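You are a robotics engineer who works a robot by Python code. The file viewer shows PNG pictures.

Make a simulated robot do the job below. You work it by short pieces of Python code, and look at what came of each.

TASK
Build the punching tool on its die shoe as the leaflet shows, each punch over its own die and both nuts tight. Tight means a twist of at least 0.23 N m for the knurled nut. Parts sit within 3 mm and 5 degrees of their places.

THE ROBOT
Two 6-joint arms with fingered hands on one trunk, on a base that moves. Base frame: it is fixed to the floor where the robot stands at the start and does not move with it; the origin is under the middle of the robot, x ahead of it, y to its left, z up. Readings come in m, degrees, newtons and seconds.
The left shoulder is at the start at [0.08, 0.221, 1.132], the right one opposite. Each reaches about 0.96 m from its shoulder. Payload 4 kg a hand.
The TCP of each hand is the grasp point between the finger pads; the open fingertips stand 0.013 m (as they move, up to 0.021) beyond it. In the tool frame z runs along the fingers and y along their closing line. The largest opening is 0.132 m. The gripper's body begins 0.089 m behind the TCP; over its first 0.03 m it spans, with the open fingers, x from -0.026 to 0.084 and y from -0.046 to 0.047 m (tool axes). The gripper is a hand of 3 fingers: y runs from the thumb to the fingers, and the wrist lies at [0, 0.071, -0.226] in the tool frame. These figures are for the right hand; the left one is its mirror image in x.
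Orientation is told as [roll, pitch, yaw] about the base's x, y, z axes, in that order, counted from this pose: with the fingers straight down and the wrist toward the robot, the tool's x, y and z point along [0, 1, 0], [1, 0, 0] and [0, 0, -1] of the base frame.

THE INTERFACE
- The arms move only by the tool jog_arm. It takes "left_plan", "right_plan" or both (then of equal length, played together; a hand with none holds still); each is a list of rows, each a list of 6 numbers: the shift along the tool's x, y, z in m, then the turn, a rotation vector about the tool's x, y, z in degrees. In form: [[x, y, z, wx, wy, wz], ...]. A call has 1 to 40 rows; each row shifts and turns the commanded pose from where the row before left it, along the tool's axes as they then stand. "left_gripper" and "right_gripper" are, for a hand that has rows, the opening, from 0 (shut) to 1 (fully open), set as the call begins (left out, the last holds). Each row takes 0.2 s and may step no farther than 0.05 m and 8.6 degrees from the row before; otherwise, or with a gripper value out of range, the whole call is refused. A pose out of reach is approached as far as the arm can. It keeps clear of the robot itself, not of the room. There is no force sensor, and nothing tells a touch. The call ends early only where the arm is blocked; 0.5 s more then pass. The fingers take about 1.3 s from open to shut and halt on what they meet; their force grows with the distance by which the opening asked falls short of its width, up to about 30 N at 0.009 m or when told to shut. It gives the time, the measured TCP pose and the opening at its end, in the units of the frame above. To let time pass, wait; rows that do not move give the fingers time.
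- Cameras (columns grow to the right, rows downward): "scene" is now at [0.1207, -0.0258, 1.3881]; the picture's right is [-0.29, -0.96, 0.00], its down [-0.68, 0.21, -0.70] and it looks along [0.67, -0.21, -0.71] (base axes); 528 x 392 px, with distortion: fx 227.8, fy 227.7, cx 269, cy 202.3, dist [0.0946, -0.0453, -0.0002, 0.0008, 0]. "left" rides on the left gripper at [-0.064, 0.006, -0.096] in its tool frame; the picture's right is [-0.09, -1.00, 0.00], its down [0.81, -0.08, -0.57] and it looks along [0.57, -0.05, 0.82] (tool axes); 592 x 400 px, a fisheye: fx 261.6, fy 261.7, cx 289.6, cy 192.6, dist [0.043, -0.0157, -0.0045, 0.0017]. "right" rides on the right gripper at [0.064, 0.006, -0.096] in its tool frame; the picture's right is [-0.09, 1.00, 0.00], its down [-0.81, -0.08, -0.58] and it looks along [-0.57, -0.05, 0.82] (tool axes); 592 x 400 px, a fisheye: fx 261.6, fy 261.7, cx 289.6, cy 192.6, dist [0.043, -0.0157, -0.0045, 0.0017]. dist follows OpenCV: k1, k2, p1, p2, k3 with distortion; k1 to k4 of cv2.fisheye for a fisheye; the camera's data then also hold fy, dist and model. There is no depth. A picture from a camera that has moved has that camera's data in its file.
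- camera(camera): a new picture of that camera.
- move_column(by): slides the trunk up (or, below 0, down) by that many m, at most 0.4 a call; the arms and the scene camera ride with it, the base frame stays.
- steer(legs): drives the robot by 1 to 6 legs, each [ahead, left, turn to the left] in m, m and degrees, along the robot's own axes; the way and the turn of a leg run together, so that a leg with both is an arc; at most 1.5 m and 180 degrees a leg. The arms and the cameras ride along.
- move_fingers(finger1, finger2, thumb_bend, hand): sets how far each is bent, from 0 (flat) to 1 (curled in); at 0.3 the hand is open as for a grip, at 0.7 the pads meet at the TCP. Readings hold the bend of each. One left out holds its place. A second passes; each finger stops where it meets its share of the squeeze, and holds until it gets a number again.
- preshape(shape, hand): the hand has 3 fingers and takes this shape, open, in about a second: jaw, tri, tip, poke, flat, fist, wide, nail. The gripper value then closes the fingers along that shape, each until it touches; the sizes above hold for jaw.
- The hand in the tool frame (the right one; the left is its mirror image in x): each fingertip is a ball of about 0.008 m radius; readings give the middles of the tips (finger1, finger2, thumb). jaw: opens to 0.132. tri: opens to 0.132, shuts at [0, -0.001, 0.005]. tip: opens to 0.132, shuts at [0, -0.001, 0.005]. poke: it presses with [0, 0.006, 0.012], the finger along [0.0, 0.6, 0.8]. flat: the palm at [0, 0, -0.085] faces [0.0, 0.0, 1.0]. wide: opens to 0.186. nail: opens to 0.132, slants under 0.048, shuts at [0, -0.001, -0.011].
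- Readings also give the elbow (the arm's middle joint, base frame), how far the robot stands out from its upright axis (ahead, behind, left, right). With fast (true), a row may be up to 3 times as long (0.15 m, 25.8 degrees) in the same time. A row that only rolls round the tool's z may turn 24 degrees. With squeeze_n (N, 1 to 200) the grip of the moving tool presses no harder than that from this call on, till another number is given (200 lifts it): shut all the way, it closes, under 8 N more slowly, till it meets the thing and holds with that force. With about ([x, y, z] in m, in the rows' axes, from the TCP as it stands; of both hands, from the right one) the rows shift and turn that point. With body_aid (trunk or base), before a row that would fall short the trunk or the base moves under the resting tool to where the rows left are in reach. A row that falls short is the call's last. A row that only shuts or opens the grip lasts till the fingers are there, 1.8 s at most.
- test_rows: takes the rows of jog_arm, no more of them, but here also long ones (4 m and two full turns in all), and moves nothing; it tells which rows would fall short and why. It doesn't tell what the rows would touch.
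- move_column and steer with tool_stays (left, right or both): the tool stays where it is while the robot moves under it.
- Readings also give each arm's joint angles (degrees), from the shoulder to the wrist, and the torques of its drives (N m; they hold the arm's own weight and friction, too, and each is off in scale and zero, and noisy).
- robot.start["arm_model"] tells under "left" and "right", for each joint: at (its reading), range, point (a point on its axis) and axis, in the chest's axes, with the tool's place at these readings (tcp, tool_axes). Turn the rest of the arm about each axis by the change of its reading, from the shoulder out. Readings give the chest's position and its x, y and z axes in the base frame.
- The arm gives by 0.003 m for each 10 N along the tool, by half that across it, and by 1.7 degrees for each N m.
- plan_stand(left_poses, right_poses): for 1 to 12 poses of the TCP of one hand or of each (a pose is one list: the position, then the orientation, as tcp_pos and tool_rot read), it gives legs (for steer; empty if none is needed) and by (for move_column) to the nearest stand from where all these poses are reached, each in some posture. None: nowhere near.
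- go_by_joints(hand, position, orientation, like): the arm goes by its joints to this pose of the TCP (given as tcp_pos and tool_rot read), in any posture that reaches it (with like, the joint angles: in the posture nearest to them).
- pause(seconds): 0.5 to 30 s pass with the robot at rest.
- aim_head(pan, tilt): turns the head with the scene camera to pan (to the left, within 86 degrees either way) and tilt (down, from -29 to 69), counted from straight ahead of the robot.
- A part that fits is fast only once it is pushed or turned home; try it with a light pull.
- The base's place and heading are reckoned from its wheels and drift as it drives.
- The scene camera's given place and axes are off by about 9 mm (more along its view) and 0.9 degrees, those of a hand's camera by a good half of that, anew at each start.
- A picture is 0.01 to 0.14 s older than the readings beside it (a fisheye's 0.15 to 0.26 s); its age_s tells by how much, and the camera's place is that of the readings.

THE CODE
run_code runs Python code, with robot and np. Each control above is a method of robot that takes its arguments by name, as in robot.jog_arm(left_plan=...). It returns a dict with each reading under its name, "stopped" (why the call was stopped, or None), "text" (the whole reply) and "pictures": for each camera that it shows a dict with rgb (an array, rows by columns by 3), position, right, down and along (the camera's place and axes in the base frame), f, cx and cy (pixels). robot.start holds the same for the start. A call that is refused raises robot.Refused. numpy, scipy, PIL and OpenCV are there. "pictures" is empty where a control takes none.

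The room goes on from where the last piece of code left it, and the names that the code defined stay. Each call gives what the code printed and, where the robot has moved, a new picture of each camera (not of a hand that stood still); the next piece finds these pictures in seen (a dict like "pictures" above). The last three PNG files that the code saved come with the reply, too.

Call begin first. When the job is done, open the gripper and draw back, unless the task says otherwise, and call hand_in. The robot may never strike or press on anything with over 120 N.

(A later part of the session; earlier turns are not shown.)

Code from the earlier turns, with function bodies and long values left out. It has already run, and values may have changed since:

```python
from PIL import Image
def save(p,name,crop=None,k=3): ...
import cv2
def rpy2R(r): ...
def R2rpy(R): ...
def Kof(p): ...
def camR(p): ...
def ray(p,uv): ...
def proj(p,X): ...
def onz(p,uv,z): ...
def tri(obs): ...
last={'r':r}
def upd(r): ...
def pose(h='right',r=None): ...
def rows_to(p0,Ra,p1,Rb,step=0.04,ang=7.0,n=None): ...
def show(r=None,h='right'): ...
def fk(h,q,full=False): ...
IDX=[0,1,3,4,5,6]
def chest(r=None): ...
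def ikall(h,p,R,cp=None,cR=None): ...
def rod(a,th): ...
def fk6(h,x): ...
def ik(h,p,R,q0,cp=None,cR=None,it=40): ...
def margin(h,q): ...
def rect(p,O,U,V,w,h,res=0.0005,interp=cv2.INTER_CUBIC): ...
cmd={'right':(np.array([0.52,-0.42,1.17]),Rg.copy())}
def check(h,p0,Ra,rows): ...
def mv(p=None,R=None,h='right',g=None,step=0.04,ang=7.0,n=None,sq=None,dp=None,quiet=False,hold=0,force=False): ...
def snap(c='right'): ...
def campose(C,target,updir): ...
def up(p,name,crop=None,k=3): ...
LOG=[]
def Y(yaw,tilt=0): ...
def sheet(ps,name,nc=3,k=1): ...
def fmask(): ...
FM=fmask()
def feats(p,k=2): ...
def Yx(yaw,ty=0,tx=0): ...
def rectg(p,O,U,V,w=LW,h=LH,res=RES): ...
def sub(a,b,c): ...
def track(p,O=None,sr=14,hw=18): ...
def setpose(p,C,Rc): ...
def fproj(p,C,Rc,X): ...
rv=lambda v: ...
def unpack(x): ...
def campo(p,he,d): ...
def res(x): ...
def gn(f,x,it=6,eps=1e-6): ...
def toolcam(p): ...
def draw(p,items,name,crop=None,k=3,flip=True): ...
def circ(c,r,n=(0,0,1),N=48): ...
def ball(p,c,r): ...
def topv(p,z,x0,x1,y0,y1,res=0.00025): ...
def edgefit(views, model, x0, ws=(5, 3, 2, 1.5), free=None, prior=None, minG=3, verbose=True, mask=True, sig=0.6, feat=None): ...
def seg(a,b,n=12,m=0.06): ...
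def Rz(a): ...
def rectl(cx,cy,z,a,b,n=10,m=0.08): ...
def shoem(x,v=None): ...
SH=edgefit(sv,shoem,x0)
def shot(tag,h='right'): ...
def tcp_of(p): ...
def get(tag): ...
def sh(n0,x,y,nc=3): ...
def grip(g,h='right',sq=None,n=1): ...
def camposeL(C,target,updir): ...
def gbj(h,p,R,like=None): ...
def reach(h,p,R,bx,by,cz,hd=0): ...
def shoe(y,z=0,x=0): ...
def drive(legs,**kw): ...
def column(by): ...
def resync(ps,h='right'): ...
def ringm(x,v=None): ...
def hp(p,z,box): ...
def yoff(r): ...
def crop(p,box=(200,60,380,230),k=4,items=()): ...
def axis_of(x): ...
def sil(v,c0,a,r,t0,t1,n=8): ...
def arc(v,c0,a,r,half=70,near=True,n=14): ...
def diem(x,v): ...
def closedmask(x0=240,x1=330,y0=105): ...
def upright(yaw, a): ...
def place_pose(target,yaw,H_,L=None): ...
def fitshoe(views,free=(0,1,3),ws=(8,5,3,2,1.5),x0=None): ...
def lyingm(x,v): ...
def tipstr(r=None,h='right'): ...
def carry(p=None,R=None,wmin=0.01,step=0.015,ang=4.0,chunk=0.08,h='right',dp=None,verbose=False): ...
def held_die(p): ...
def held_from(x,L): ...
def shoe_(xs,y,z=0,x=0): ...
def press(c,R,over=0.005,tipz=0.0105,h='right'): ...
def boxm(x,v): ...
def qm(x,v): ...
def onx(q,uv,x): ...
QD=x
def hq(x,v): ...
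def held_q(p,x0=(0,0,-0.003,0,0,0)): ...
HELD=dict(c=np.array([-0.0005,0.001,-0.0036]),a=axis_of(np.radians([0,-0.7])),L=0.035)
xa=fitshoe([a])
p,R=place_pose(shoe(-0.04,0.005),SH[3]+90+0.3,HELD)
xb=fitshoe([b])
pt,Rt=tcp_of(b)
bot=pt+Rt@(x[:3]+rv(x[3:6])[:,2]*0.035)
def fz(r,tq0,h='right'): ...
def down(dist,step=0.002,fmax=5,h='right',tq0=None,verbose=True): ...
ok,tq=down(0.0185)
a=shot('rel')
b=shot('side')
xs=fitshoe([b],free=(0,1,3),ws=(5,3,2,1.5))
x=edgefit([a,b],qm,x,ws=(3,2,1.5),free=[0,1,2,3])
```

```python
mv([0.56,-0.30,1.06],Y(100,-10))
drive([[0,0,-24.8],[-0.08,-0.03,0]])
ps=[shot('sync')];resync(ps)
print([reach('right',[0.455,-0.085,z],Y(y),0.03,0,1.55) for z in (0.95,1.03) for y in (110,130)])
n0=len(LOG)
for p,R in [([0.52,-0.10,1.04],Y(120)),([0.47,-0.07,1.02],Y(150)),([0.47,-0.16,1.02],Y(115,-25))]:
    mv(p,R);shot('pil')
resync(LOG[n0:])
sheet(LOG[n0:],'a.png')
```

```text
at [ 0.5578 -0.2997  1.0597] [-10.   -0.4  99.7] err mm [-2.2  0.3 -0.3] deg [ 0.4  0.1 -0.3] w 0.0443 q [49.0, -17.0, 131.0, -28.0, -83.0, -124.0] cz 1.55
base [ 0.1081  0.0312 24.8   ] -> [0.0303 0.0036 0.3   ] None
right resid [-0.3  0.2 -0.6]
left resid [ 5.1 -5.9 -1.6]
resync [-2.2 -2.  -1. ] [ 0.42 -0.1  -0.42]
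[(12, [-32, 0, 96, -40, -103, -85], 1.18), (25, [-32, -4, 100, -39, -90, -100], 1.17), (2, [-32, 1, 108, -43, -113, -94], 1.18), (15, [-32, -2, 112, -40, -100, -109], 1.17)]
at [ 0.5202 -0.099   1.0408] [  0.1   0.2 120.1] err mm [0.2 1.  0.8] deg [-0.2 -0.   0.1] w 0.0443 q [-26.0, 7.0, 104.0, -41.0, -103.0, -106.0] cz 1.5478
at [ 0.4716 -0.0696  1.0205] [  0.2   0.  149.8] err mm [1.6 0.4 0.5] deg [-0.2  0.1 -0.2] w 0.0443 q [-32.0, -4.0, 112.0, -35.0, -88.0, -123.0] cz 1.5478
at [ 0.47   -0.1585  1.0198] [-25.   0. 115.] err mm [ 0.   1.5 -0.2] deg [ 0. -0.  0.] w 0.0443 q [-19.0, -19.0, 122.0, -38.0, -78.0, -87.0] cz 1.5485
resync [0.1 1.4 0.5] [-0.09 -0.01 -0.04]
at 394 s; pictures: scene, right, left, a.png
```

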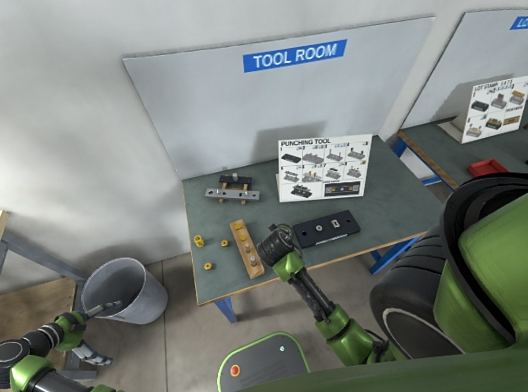

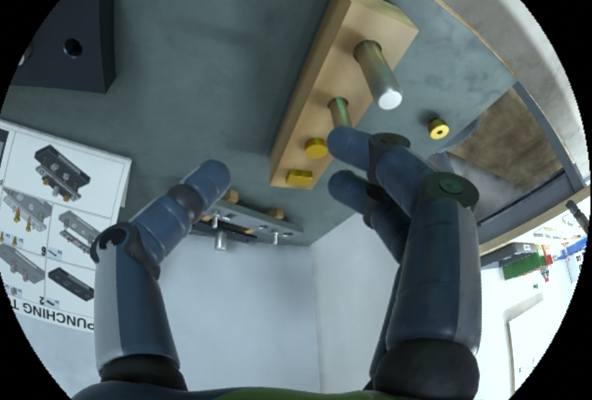

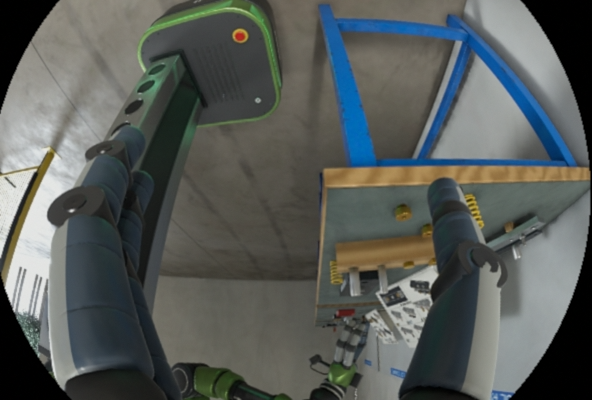

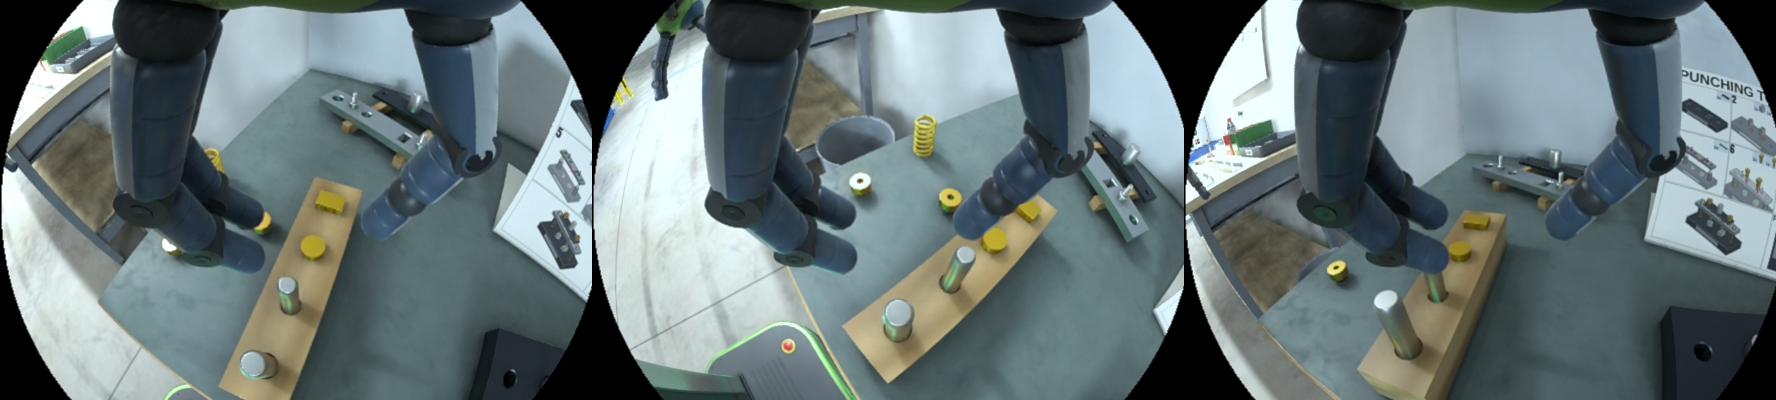

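```python
vs=LOG[n0:n0+3]
for v in vs: v['mask']=closedmask(x0=340,x1=330,y0=115)
for v in vs:
    m=FM.copy();cv2.fillPoly(m,[np.array([(325,120),(420,125),(490,190),(490,400),(370,400),(375,250),(320,200)],np.int32),np.array([(90,400),(90,230),(205,152),(238,165),(228,195),(170,265),(190,400)],np.int32)],0);v['mask']=m
OM=m
T1,e=tri([sh(n0,254,362),sh(n0,898,311),sh(n0,1386,298)]);print(T1,e)
T2,e=tri([sh(n0,287,286),sh(n0,965,254)]);print(T2,e)
def daxis(x): 
    a=np.array([x[0],x[1],-1.]);return a/np.linalg.norm(a)
def pilm(x,v,t1=0.048):
    a=daxis(x[3:5]);c=x[:3]
    return [circ(c,x[6],a,24)]+sil(v,c,a,x[5],0.006,t1,14)
PK=edgefit(vs,pilm,np.r_[T1,0,0,0.010,0.008],ws=(3,2,1.5));print(PK)
PN=edgefit(vs[:2],pilm,np.r_[T2,0,0,0.008,0.006],ws=(3,2,1.5));print(PN)
ims=[]
for x in (PK,PN):
  row=[]
  for p in vs:
    u=proj(p,x[:3]-[0,0,0.025]).astype(int);u=np.clip(u,50,None);row.append(draw(p,[(l,(255,0,0)) for l in pilm(x,p)],None,(u[0]-50,u[1]-50,u[0]+50,u[1]+50),5))
  ims.append(np.hstack(row))
Image.fromarray(np.vstack(ims)).save('a.png')
```

```text
[ 0.4538 -0.0884  0.9604] [1.7, 1.2, 0.6]
[ 0.5103 -0.0858  0.9656] [1.2, 1.2]
edgefit n 136 med|r| 0.23
[ 0.4527 -0.0883  0.9607  0.0039  0.0048  0.0099  0.008 ]
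edgefit n 103 med|r| 0.24
[ 0.5129 -0.0843  0.9606  0.1021  0.037   0.0081  0.006 ]
at 394 s; pictures: a.png
```

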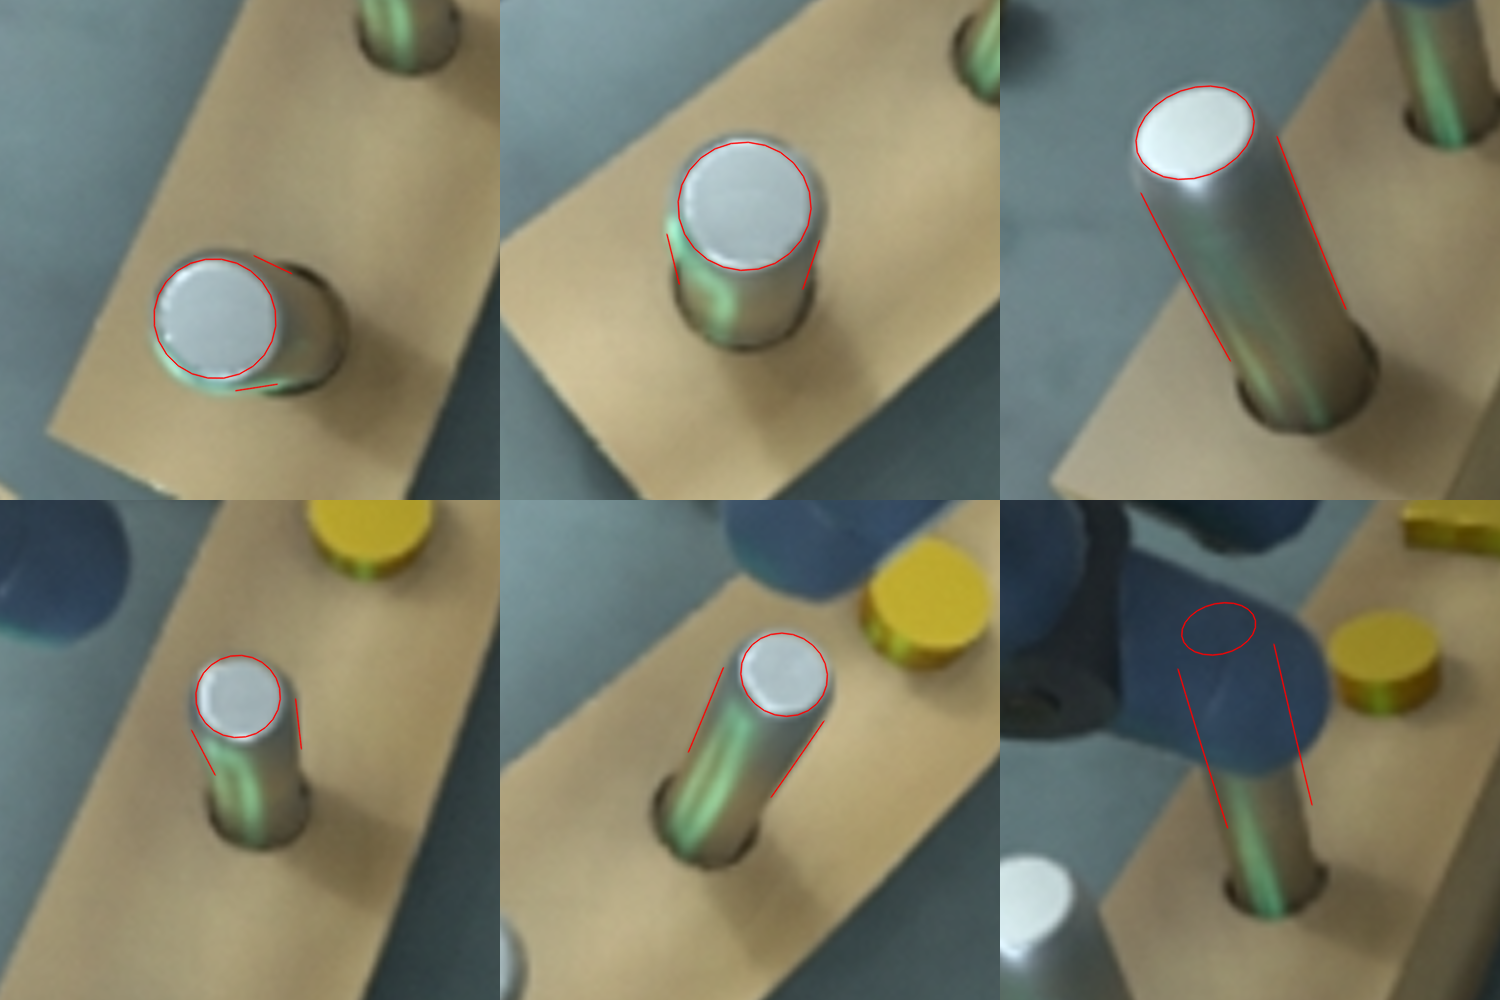

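```python
def hpil(x,v,t1=0.05,L=None):
    a=axis_of(x[3:5]);c=x[:3]
    ls=[circ(c,x[6],a,24)]+sil(v,c,a,x[5],0.028,t1,10)
    if L: ls.append(arc(v,c+a*x[7],a,x[5],60))
    return ls
def held_pil(p,r,x0=None,t1=0.055,L=None,free=(0,1,2,4)):
    q=toolcam(p);q['mask']=None
    x0=np.array([0,0.002,-0.012,0,0,r,r-0.002,0.098]) if x0 is None else x0
    x=edgefit([q],lambda x,v:hpil(x,v,t1,L),x0,ws=(5,3,2,1.5),free=list(free),minG=2,prior=lambda y:[(y[2]-x0[2])/0.001],verbose=False);return x,q
R=Y(130);c=np.array([PK[0],PK[1],0.9485])-R[:,1]*yoff(0.010)
mv(c+[0,0,0.04],R,g=0.28);mv(c,R,step=0.008);ps=[shot('pre')]
x,q=held_pil(ps[0],0.010);print((x[:3]*1000).round(1),np.degrees(x[3:5]).round(1))
draw(q,[(l,(255,0,0)) for l in hpil(x,q)],'a.png',(200,70,370,250),5)
```

```text
at [ 0.4537 -0.0897  0.9883] [ -0.2  -0.1 129.8] err mm [-0.1 -0.1 -0.2] deg [ 0.2 -0.1 -0.2] w 0.0363 q [-32.0, -5.0, 108.0, -40.0, -95.0, -104.0] cz 1.5491
at [ 0.4533 -0.0897  0.949 ] [ -0.1   0.  129.7] err mm [-0.5 -0.1  0.5] deg [ 0.1 -0.1 -0.3] w 0.0363 q [-32.0, -5.0, 102.0, -40.0, -90.0, -100.0] cz 1.5491
[ -0.4   1.7 -12.8] [ 0.  -0.2]
at 398 s; pictures: scene, right, a.png
```

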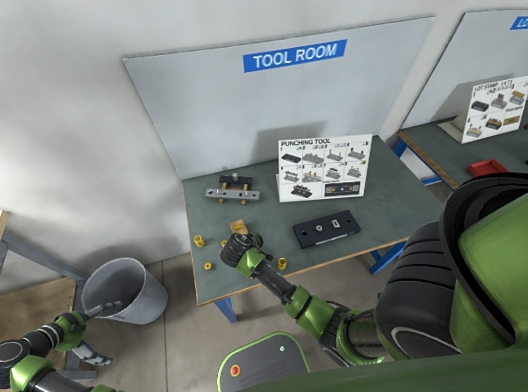

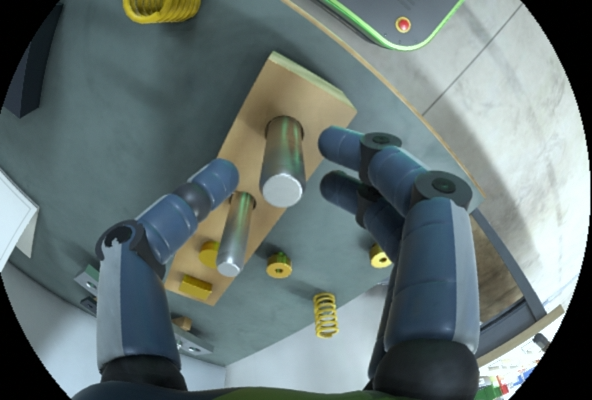

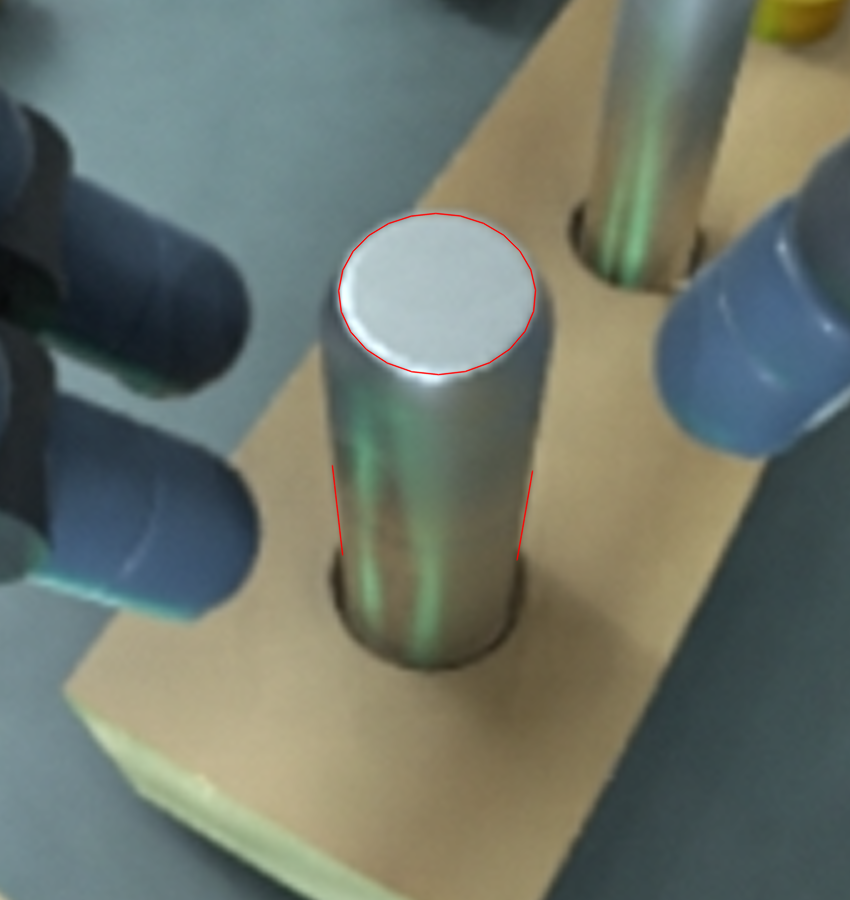

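```python
cmd['left']=pose('left')
p,R=camposeL(np.array([0.47,0.22,1.01]),[0.47,-0.1,0.93],np.array([0,0,1.]))
print(p,R2rpy(R),check('left',*cmd['left'],rows_to(*cmd['left'],p,R)),cmd['left'][0])
mv(cmd['left'][0]+[0,0,0.06],h='left');mv(p+[0,0.1,0.02],R,h='left');mv(p,R,h='left');L0=shot('L0','left')
up(L0,'a.png',None,2.5)
```

```text
[0.4711 0.1065 0.98  ] [ 40.8606   3.4293 176.0231] (array([  6.9601, -13.24  ,   0.    , 104.5574,  48.3556, -56.4934, 168.2768]), 3.7232175194449724, np.float64(1.173468359583012)) [0.3763 0.3715 0.9883]
at [0.3756 0.3725 1.0458] [ 23.3   2.1 167.5] err mm [-0.7  1.  -2.5] deg [ 0.2 -0.1 -0.1] w 0.132 q [50.0, -7.0, 116.0, 48.0, -102.0, 139.0] cz 1.5491
at [0.47   0.2076 0.9984] [ 40.6   3.5 175.7] err mm [-1.1  1.1 -1.6] deg [ 0.3 -0.1 -0.3] w 0.132 q [25.0, -9.0, 105.0, 53.0, -73.0, 158.0] cz 1.5496
at [0.4708 0.1068 0.9794] [ 40.7   3.3 175.7] err mm [-0.3  0.3 -0.6] deg [ 0.2  0.1 -0.3] w 0.132 q [7.0, -14.0, 105.0, 48.0, -57.0, 168.0] cz 1.5496
at 402 s; pictures: scene, left, a.png
```

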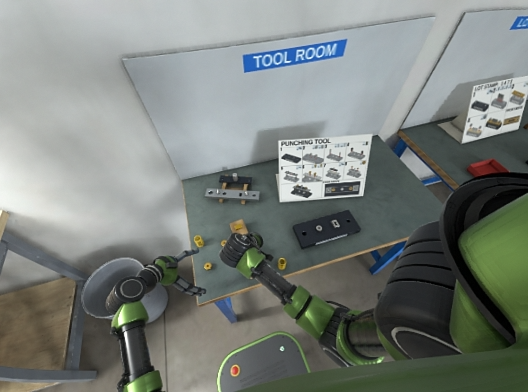

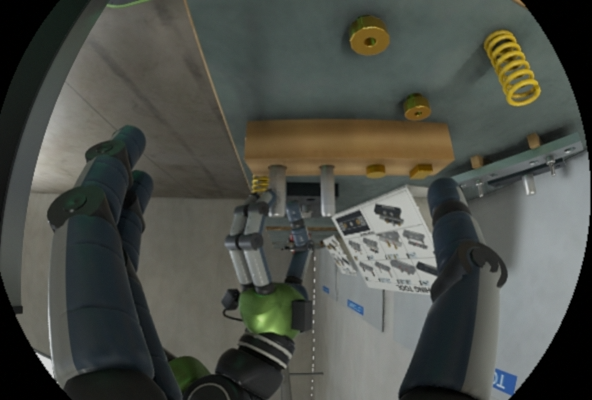

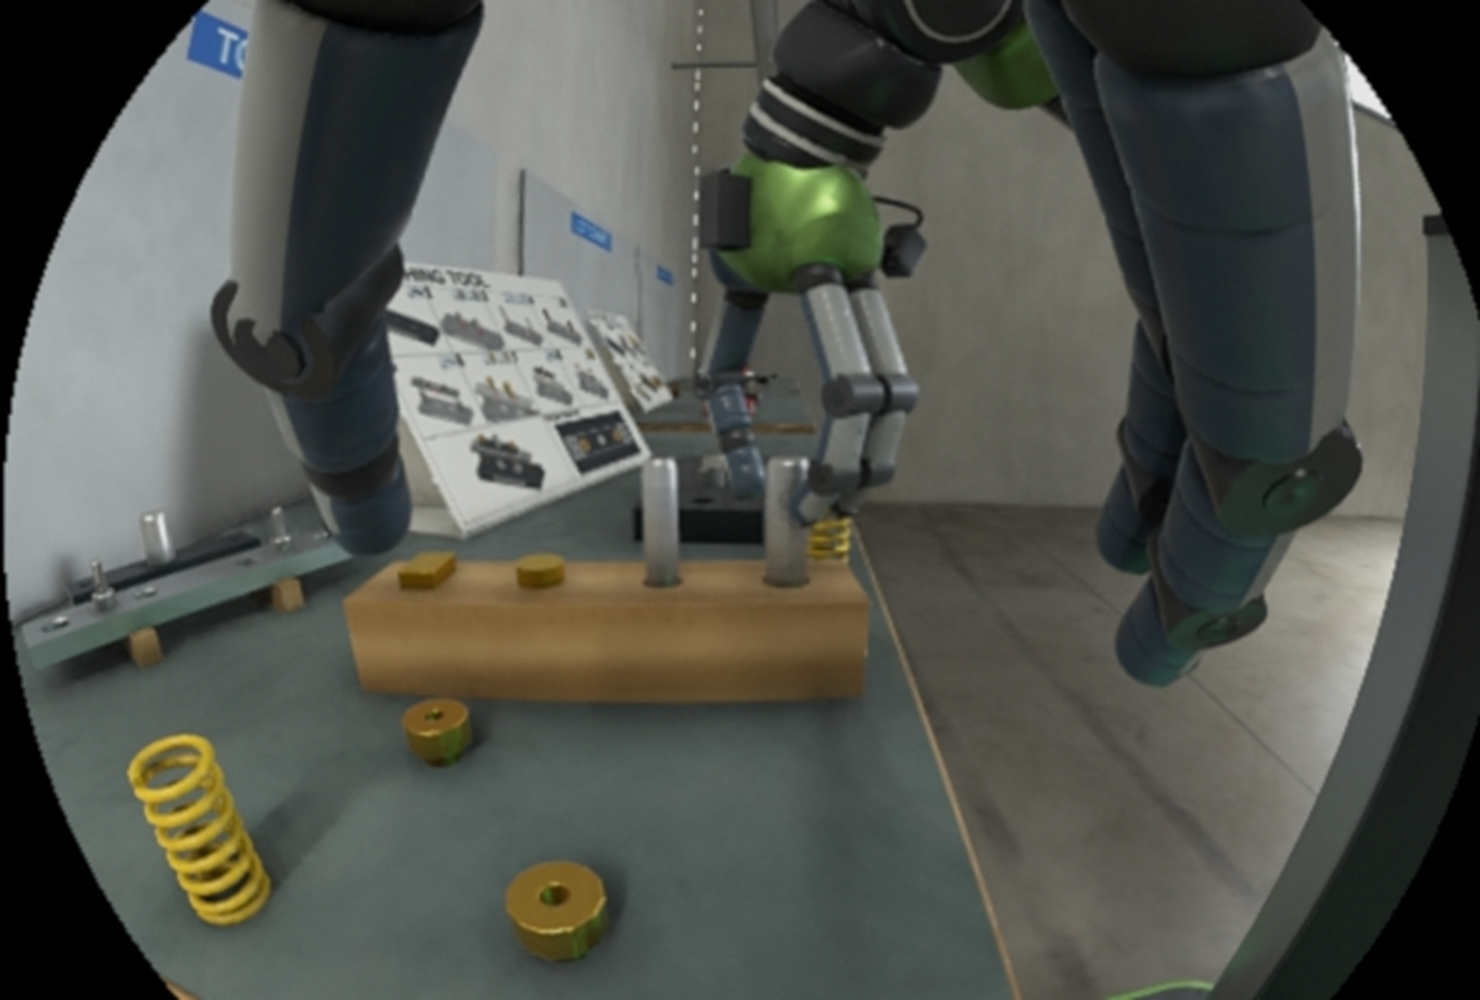

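```python
tq0=np.array(upd(robot.pause(seconds=0.5))['right_joint torques'])
grip(0,sq=25);print(tipstr());ps=[shot('c')]
mv(dp=[0,0,0.008],step=0.004);upd(robot.pause(seconds=3));print(tipstr(),fz(last['r'],tq0));ps.append(shot('h'))
x,q=held_pil(ps[-1],0.010);print((x[:3]*1000).round(1),np.degrees(x[3:5]).round(1))
if last['r']['right_grip_width']>0.005 and x[2]<-0.009:
    for i in range(4):
        r=mv(dp=[0,0,0.012],step=0.004,quiet=True);print(tipstr(),round(fz(r,tq0),1))
    ps.append(shot('out'));L1=shot('L1','left')
    ims=[]
    for p in ps:
        x,q=held_pil(p,0.010);print((x[:3]*1000).round(1),np.degrees(x[3:5]).round(1));ims.append(crop(q,(220,80,350,230),4,[(l,(255,0,0)) for l in hpil(x,q)]))
    Image.fromarray(np.hstack(ims)).save('a.png');draw(L1,[],'b.png',(200,130,380,290),6)
```

```text
t405.0 w11.0 [[11.9, 13.1, 5.0], [-12.0, 12.8, 5.4], [-0.8, -12.5, 2.7]]
at [ 0.4534 -0.0885  0.9575] [ -0.1  -0.1 129.7] err mm [-0.4  1.1  1. ] deg [ 0.1 -0.  -0.3] w 0.0107 q [-32.0, -5.0, 103.0, -40.0, -91.0, -101.0] cz 1.5496
t410.3 w10.8 [[11.9, 13.1, 5.0], [-12.0, 12.8, 5.4], [-0.8, -12.5, 2.7]] -2.7622192274078676
[  0.6   3.5 -15.1] [ 0.  -1.5]
t412.0 w10.5 [[11.9, 13.1, 5.0], [-12.0, 12.8, 5.4], [0.4, -12.7, 2.5]] -4.3
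t413.2 w10.5 [[11.9, 13.1, 5.0], [-12.0, 12.8, 5.4], [0.4, -12.7, 2.5]] -4.2
t414.4 w10.5 [[11.9, 13.1, 5.0], [-12.0, 12.8, 5.4], [0.4, -12.7, 2.5]] -2.5
t415.6 w10.5 [[11.9, 13.1, 5.0], [-12.0, 12.8, 5.4], [0.4, -12.7, 2.5]] -3.5
[  0.2   3.8 -14.9] [ 0. -2.]
[  0.6   3.5 -15.1] [ 0.  -1.5]
[  0.5   3.1 -14.8] [ 0.  -1.3]
at 417 s; pictures: scene, right, a.png, b.png
```

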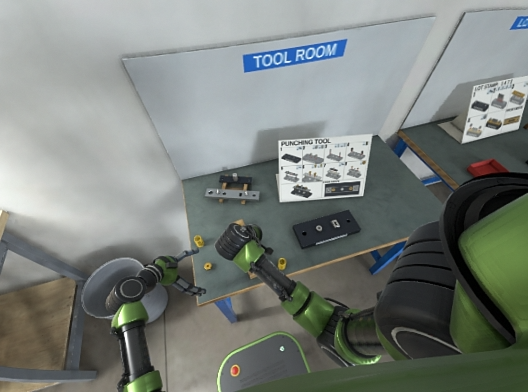

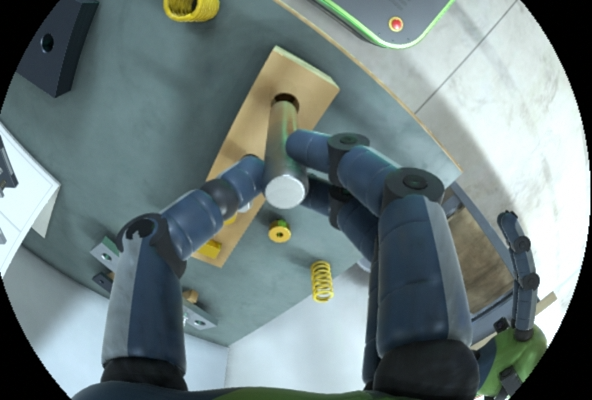

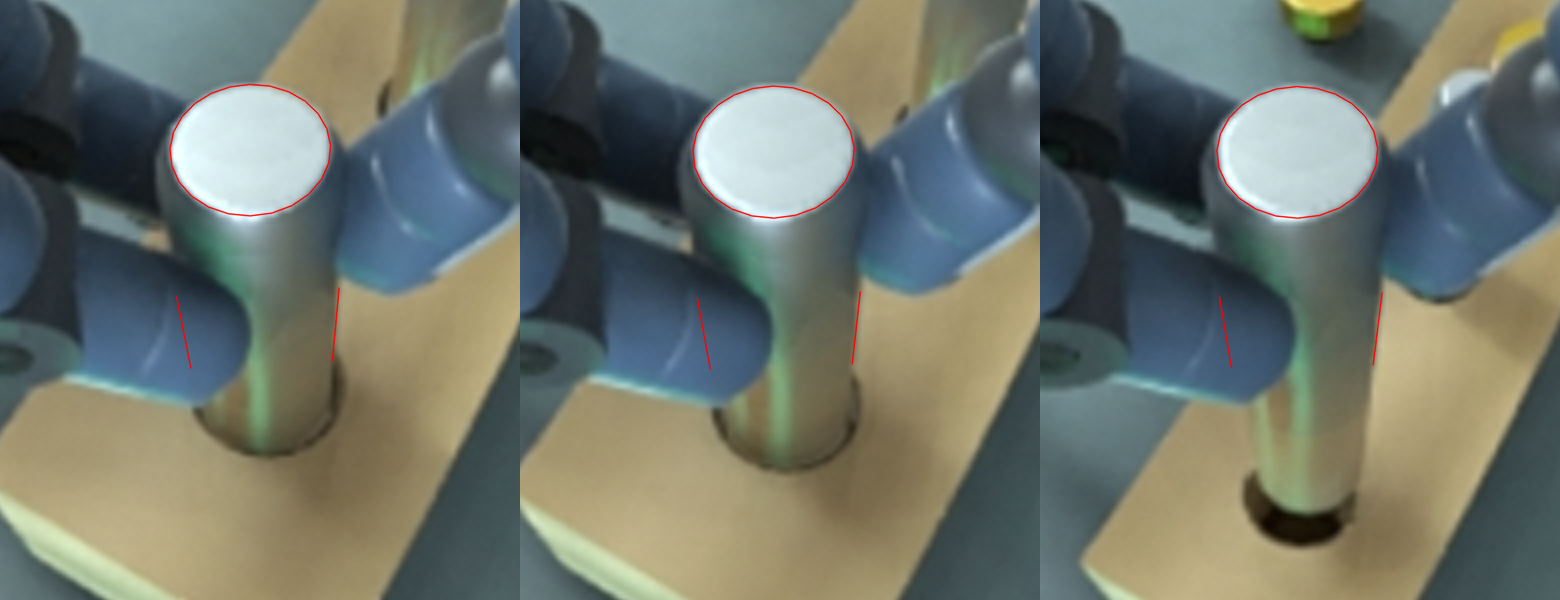

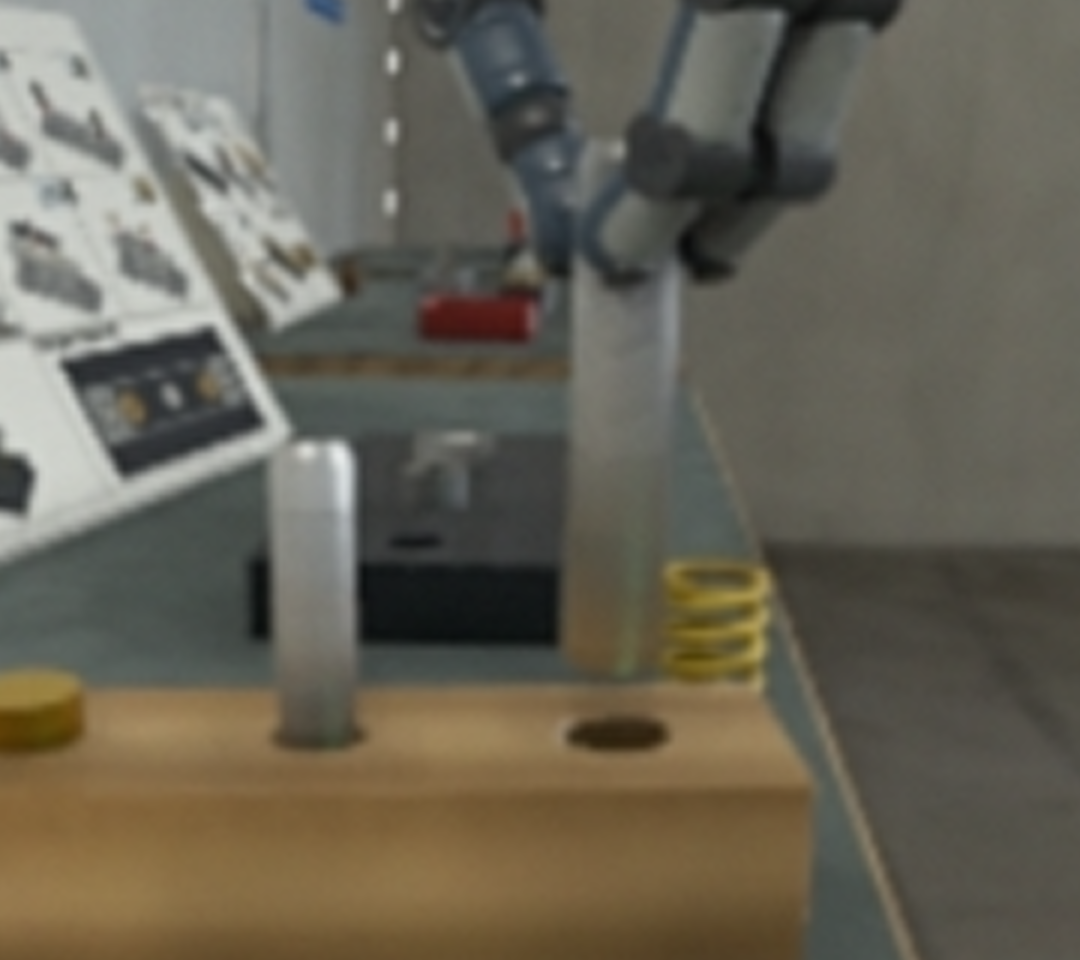

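```python
def hpil(x,v,t1=0.05,L=None):
    a=axis_of(x[3:5]);c=x[:3];s1=sil(v,c,a,x[5],0.028,t1,12);s2=sil(v,c,a,x[5],0.072,max(t1,0.074),6)
    # keep the thumb-side silhouette whole, the finger side only below the finger
    i=0 if s1[0][0,1]<s1[1][0,1] else 1
    ls=[circ(c,x[6],a,24),s1[i]]+([s2[1-i]] if t1>0.075 else [])
    if L: ls.append(arc(v,c+a*x[7],a,x[5],60))
    return ls
x0=np.array([0.0005,0.003,-0.0145,0,-0.02,0.010,0.008,0.103])
x,q=held_pil(ps[-1],0.010,x0,0.098,True,(0,1,2,3,4));print((x[:3]*1000).round(1),np.degrees(x[3:5]).round(1))
# left view: ends of the pillar on the plane y = const, relative to the standing thin pillar
def ony(p,uv,y):
    d=ray(p,uv);o=np.array(p['position']);return o+d*(y-o[1])/d[1]
def cropuv(box,k,x,y): return (box[2]-1-(x+0.5)/k+0.5,box[3]-1-(y+0.5)/k+0.5)
bx=(200,130,380,290)
for nm,xy,yy in (('top',(610,143),-0.088),('mid',(626,330),-0.088),('bot',(612,672),-0.083),('hole',(617,733),-0.088),('thin top',(313,444),-0.085),('thin hole',(318,735),-0.085)): print(nm,ony(L1,cropuv(bx,6,*xy),yy))
HP=x.copy();HELD=dict(c=x[:3].copy(),a=axis_of(x[3:5]),L=0.105)
draw(q,[(l,(255,0,0)) for l in hpil(x,q,0.098,True)],'b.png',(220,80,350,230),6)
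SH[:4]=[0.5099,-0.4515,0.8807,-2.25]
carry(dp=[0,0,0.008],wmin=0.005)
p,R=place_pose(shoe(0.108,0.04),100,HELD);carry([0.49,-0.17,p[2]],Y(120),step=0.01,wmin=0.005);carry(p,R,step=0.01,wmin=0.005)
a=shot('pk_hi');a['mask']=closedmask(y0=90);xa=fitshoe([a])
draw(a,[(l,(255,0,0)) for l in shoem(xa)],'a.png',(0,0,592,240),2.5)
```

```text
[  0.3   3.1 -14.5] [-1.1 -1.8]
top [ 0.4543 -0.088   1.0197]
mid [ 0.451  -0.088   0.9836]
bot [ 0.4533 -0.083   0.9161]
hole [ 0.4518 -0.088   0.9013]
thin top [ 0.5119 -0.085   0.9619]
thin hole [ 0.513 -0.085  0.902]
at [ 0.4533 -0.091   1.0122] [ -0.1   0.  129.8] err mm [-0.5 -1.4 -0.3] deg [ 0.1 -0.1 -0.2] w 0.0106 q [-32.0, -4.0, 112.0, -40.0, -98.0, -107.0] cz 1.5496
   t417.3 w10.6 [[12.4, 12.2, 4.8], [-12.0, 12.6, 4.1], [0.4, -12.7, 2.5]]
at [ 0.4896 -0.1697  1.0116] [ -0.3   0.  119.9] err mm [-0.4  0.3  0.5] deg [ 0.1 -0.3 -0.1] w 0.0106 q [-18.0, -3.0, 110.0, -39.0, -95.0, -110.0] cz 1.5491
   t420.5 w10.6 [[12.4, 12.2, 4.8], [-12.0, 12.6, 4.1], [0.4, -12.7, 2.5]]
at [ 0.5148 -0.3467  1.0113] [  1.1  -1.8 100.2] err mm [ 0.2 -0.5  0.2] deg [0.  0.  0.2] w 0.0106 q [9.0, 4.0, 103.0, -36.0, -93.0, -116.0] cz 1.5491
   t426.5 w10.6 [[12.4, 12.2, 4.8], [-12.0, 12.6, 4.1], [0.4, -12.7, 2.5]]
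edgefit n 100 med|r| 0.23
shoe [ 0.5104 -0.4514  0.8807 -2.284 ]
at 427 s; pictures: scene, right, b.png, a.png
```

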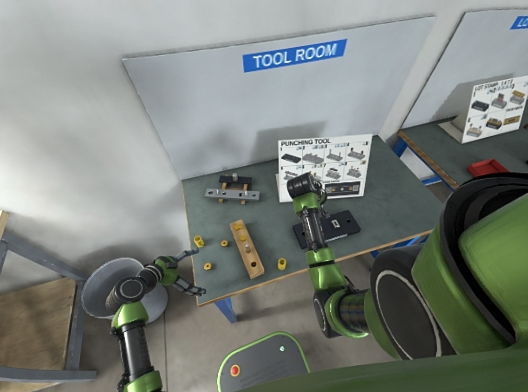

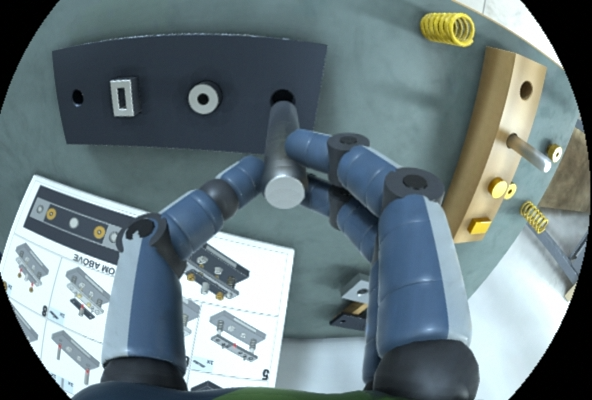

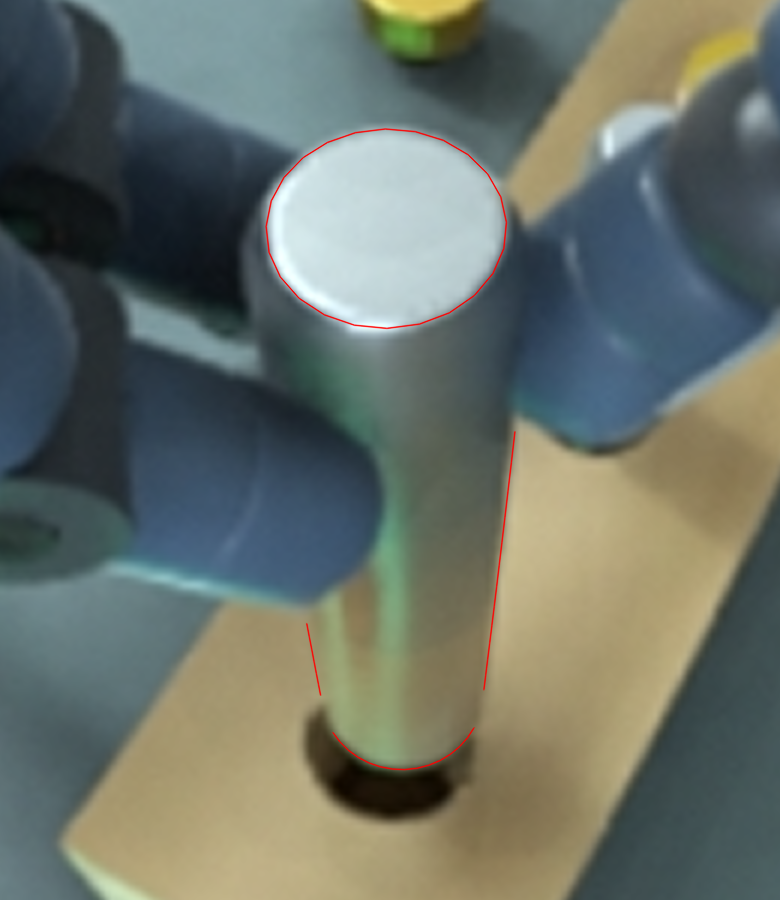

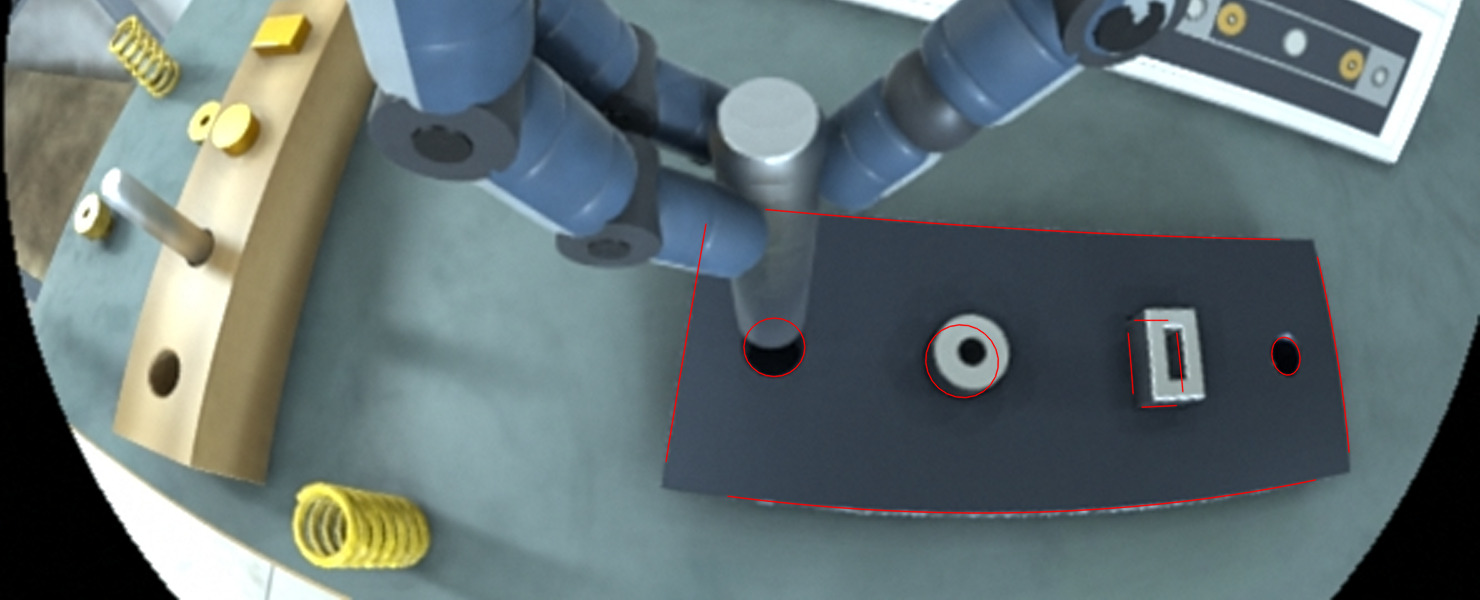

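```python
SKIP=set()
def shoem(x,v=None):
    c=x[:3];R=Rz(x[3])
    ls=rectl(0,0,0,x[4],x[5],20)
    if 'dies' not in SKIP: ls+=[circ([0,0.04,0.0145],0.0131,N=24),circ([0,0.04,0.0145],0.005,N=10)]+rectl(0,-0.04,0.0145,0.020,0.008,4,0.2)
    if 'L' not in SKIP: ls.append(circ([0,x[6],0],x[7],N=16))
    if 'R' not in SKIP: ls.append(circ([0,x[13],0],x[14],N=16))
    return [l@R.T+c for l in ls]
SKIP={'L'}
xa=fitshoe([a],ws=(3,2,1.5));SH[:2]=xa[:2];SH[3]=xa[3]
x,q=held_pil(a,0.010,HP,0.098,True,(0,1,2,3,4));print((x[:3]*1000).round(1),np.degrees(x[3:5]).round(1))
HELD=dict(c=x[:3].copy(),a=axis_of([x[3]*0.7,x[4]]),L=0.105)
p,R=place_pose(shoe(0.108,0.004),100,HELD);carry(p,R,step=0.008,wmin=0.005)
def pilcheck(r,y,x0):
    b=shot('p_lo');b['mask']=closedmask(y0=90);xb=fitshoe([b],ws=(4,3,2,1.5))
    x,q=held_pil(b,r,x0,0.098,True,(0,1,2,3,4));print((x[:3]*1000).round(1),np.degrees(x[3:5]).round(1))
    pt,Rt=tcp_of(b);bot=pt+Rt@(x[:3]+axis_of(x[3:5])*0.105);d=bot-shoe_(xb,y);print('bottom - hole',d*1000,'axis',Rt@axis_of(x[3:5]))
    draw(b,[(circ(shoe_(xb,y),r+0.002),(0,255,0))]+[(l@Rt.T+pt,(255,0,0)) for l in hpil(x,q,0.098,True)],'a.png',(220,70,350,220),6)
    return d
d=pilcheck(0.010,0.108,HP)
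```

```text
edgefit n 127 med|r| 0.25
shoe [ 0.5102 -0.4512  0.8807 -2.2881]
[  0.8   2.8 -15.6] [-0.8 -1.3]
at [ 0.5158 -0.3453  0.9734] [  0.6  -1.3 100.2] err mm [ 0.2  0.3 -0.7] deg [-0.1  0.   0.2] w 0.0106 q [9.0, 2.0, 98.0, -36.0, -87.0, -112.0] cz 1.5491
   t428.4 w10.6 [[12.2, 12.7, 3.8], [-12.0, 12.6, 4.1], [0.4, -12.7, 2.5]]
edgefit n 121 med|r| 0.22
shoe [ 0.5103 -0.4501  0.8807 -2.1575]
[  0.7   2.8 -15.5] [-0.7 -1.3]
bottom - hole [ 0.5252 -0.2095  3.5649] axis [ 0.003   0.0016 -1.    ]
at 429 s; pictures: scene, right, a.png
```

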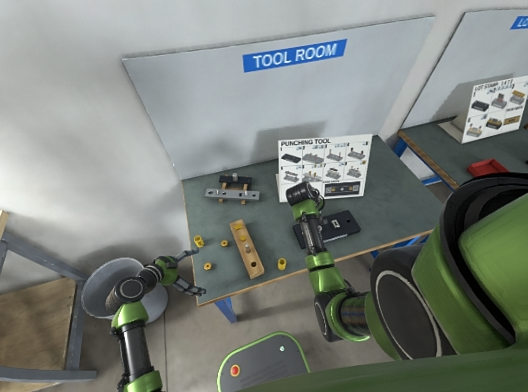

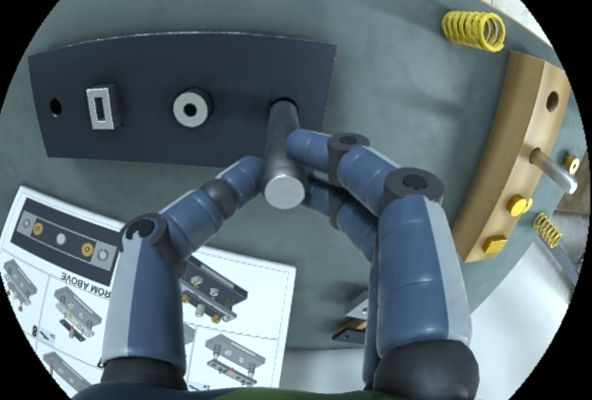

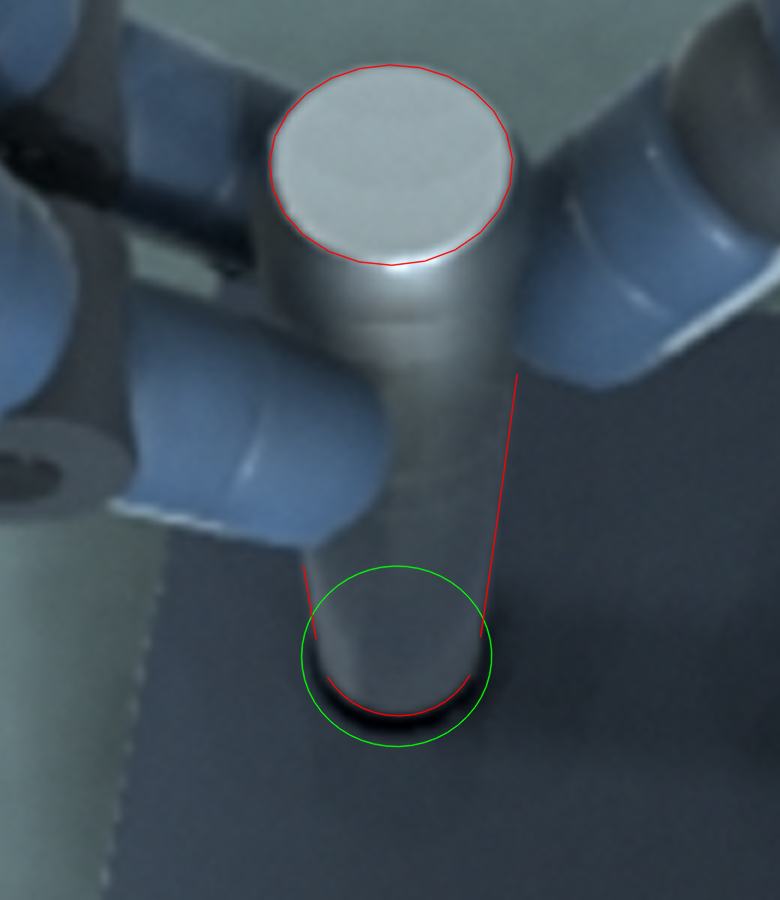

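```python
z0=cmd['right'][0][2]
ok,tq=down(0.036,0.002,fmax=9);print(ok,'travel',z0-cmd['right'][0][2]);a=shot('pk_in')
x,q=held_pil(a,0.010,HP,0.07);pt,Rt=tcp_of(a);print((x[:3]*1000).round(1),np.degrees(x[3:5]).round(1),'top',pt+Rt@x[:3])
draw(a,[],'a.png',(200,70,370,230),5)
```

```text
down [(0.9721, 0.0, 0.6), (0.9701, 1.2, 0.3), (0.9681, 0.9, 1.1), (0.9661, 0.8, 0.9), (0.9641, 0.5, 0.8), (0.9621, 0.6, 0.1), (0.9601, 1.2, 0.4), (0.9581, 1.1, 0.5), (0.9561, 0.2, 0.3), (0.9541, 1.3, -0.2), (0.9521, 1.0, 1.1), (0.9501, 0.0, 0.8), (0.9481, 0.6, 1.9), (0.9461, 2.3, 7.4), (0.9441, 4.1, 10.3)] t438.4 w11.2 [[12.2, 12.7, 3.8], [-12.2, 12.0, 4.0], [-0.3, -13.0, 2.6]]
False travel 0.030000000000000027
[  0.7   2.5 -16.1] [-1.1 -1.3] top [ 0.5154 -0.3436  0.9647]
at 439 s; pictures: scene, right, a.png
```

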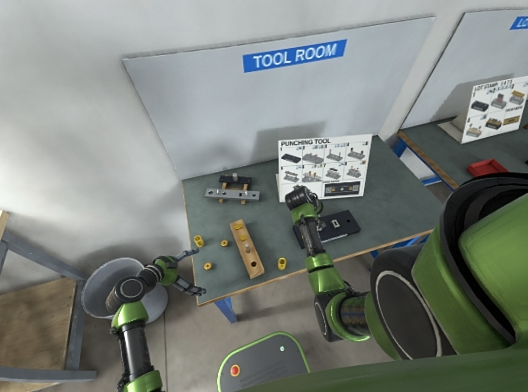

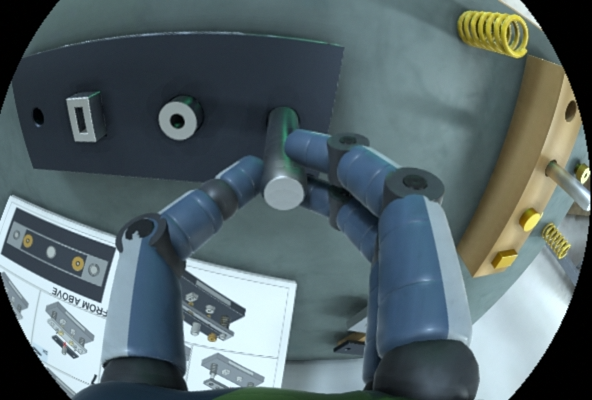

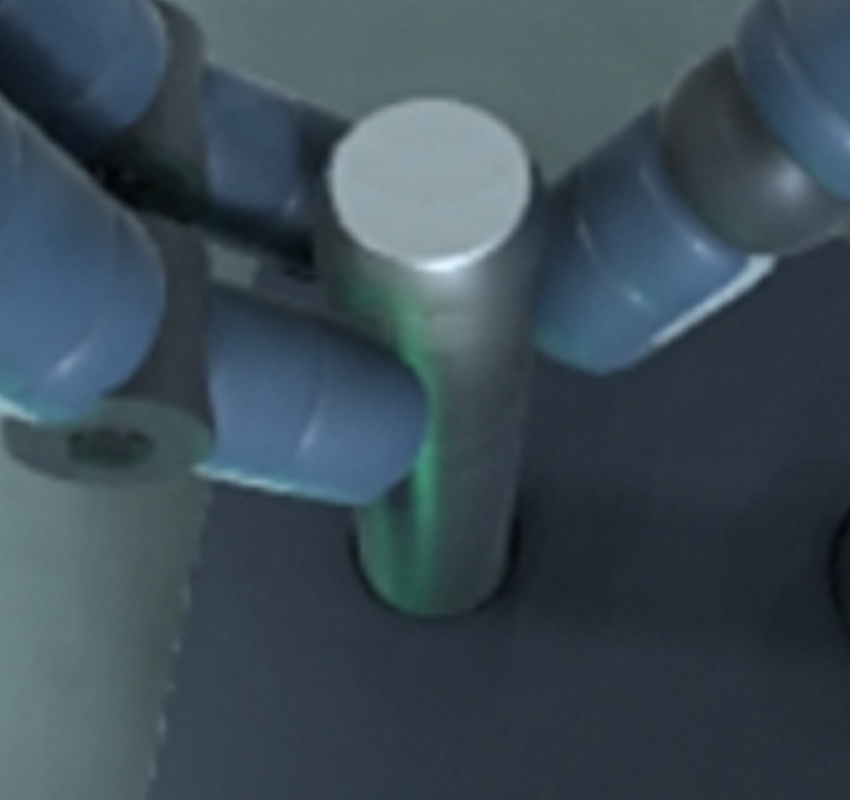

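```python
for i in range(4):
    ok,_=down(0.0015,0.0015,fmax=20,tq0=tq);a=shot('pk_in')
    x,q=held_pil(a,0.010,x,0.07);pt,Rt=tcp_of(a);print((x[:3]*1000).round(1),np.degrees(x[3:5]).round(1),'top',pt+Rt@x[:3])
    if not ok: break
```

```text
down [(0.9426, 6.5, 12.0)] t439.2 w11.3 [[12.2, 12.7, 3.8], [-12.2, 12.0, 4.0], [-0.3, -13.0, 2.6]]
[  0.6   2.3 -16.1] [-1.1 -1.3] top [ 0.5159 -0.3438  0.9645]
  down [(0.9411, 7.8, 16.7)] t440.2 w11.8 [[12.2, 12.7, 3.8], [-12.2, 12.0, 4.0], [-0.3, -13.0, 2.6]]
[  0.4   2.2 -16.3] [-1.1 -1.2] top [ 0.5157 -0.3436  0.9644]
  down [(0.9396, 9.1, 18.1)] t441.2 w12.2 [[12.2, 12.7, 3.8], [-12.2, 12.0, 4.0], [-0.3, -13.0, 2.6]]
[  0.3   2.4 -16.3] [-1.1 -1.1] top [ 0.5167 -0.3436  0.9645]
  down [(0.9381, 9.7, 21.0)] t442.0 w12.2 [[12.2, 12.7, 3.8], [-12.2, 12.0, 4.0], [-0.3, -13.0, 2.6]]
[  0.3   3.1 -16.5] [-1.1 -1.8] top [ 0.5161 -0.3427  0.9644]
at 442 s; pictures: scene
```

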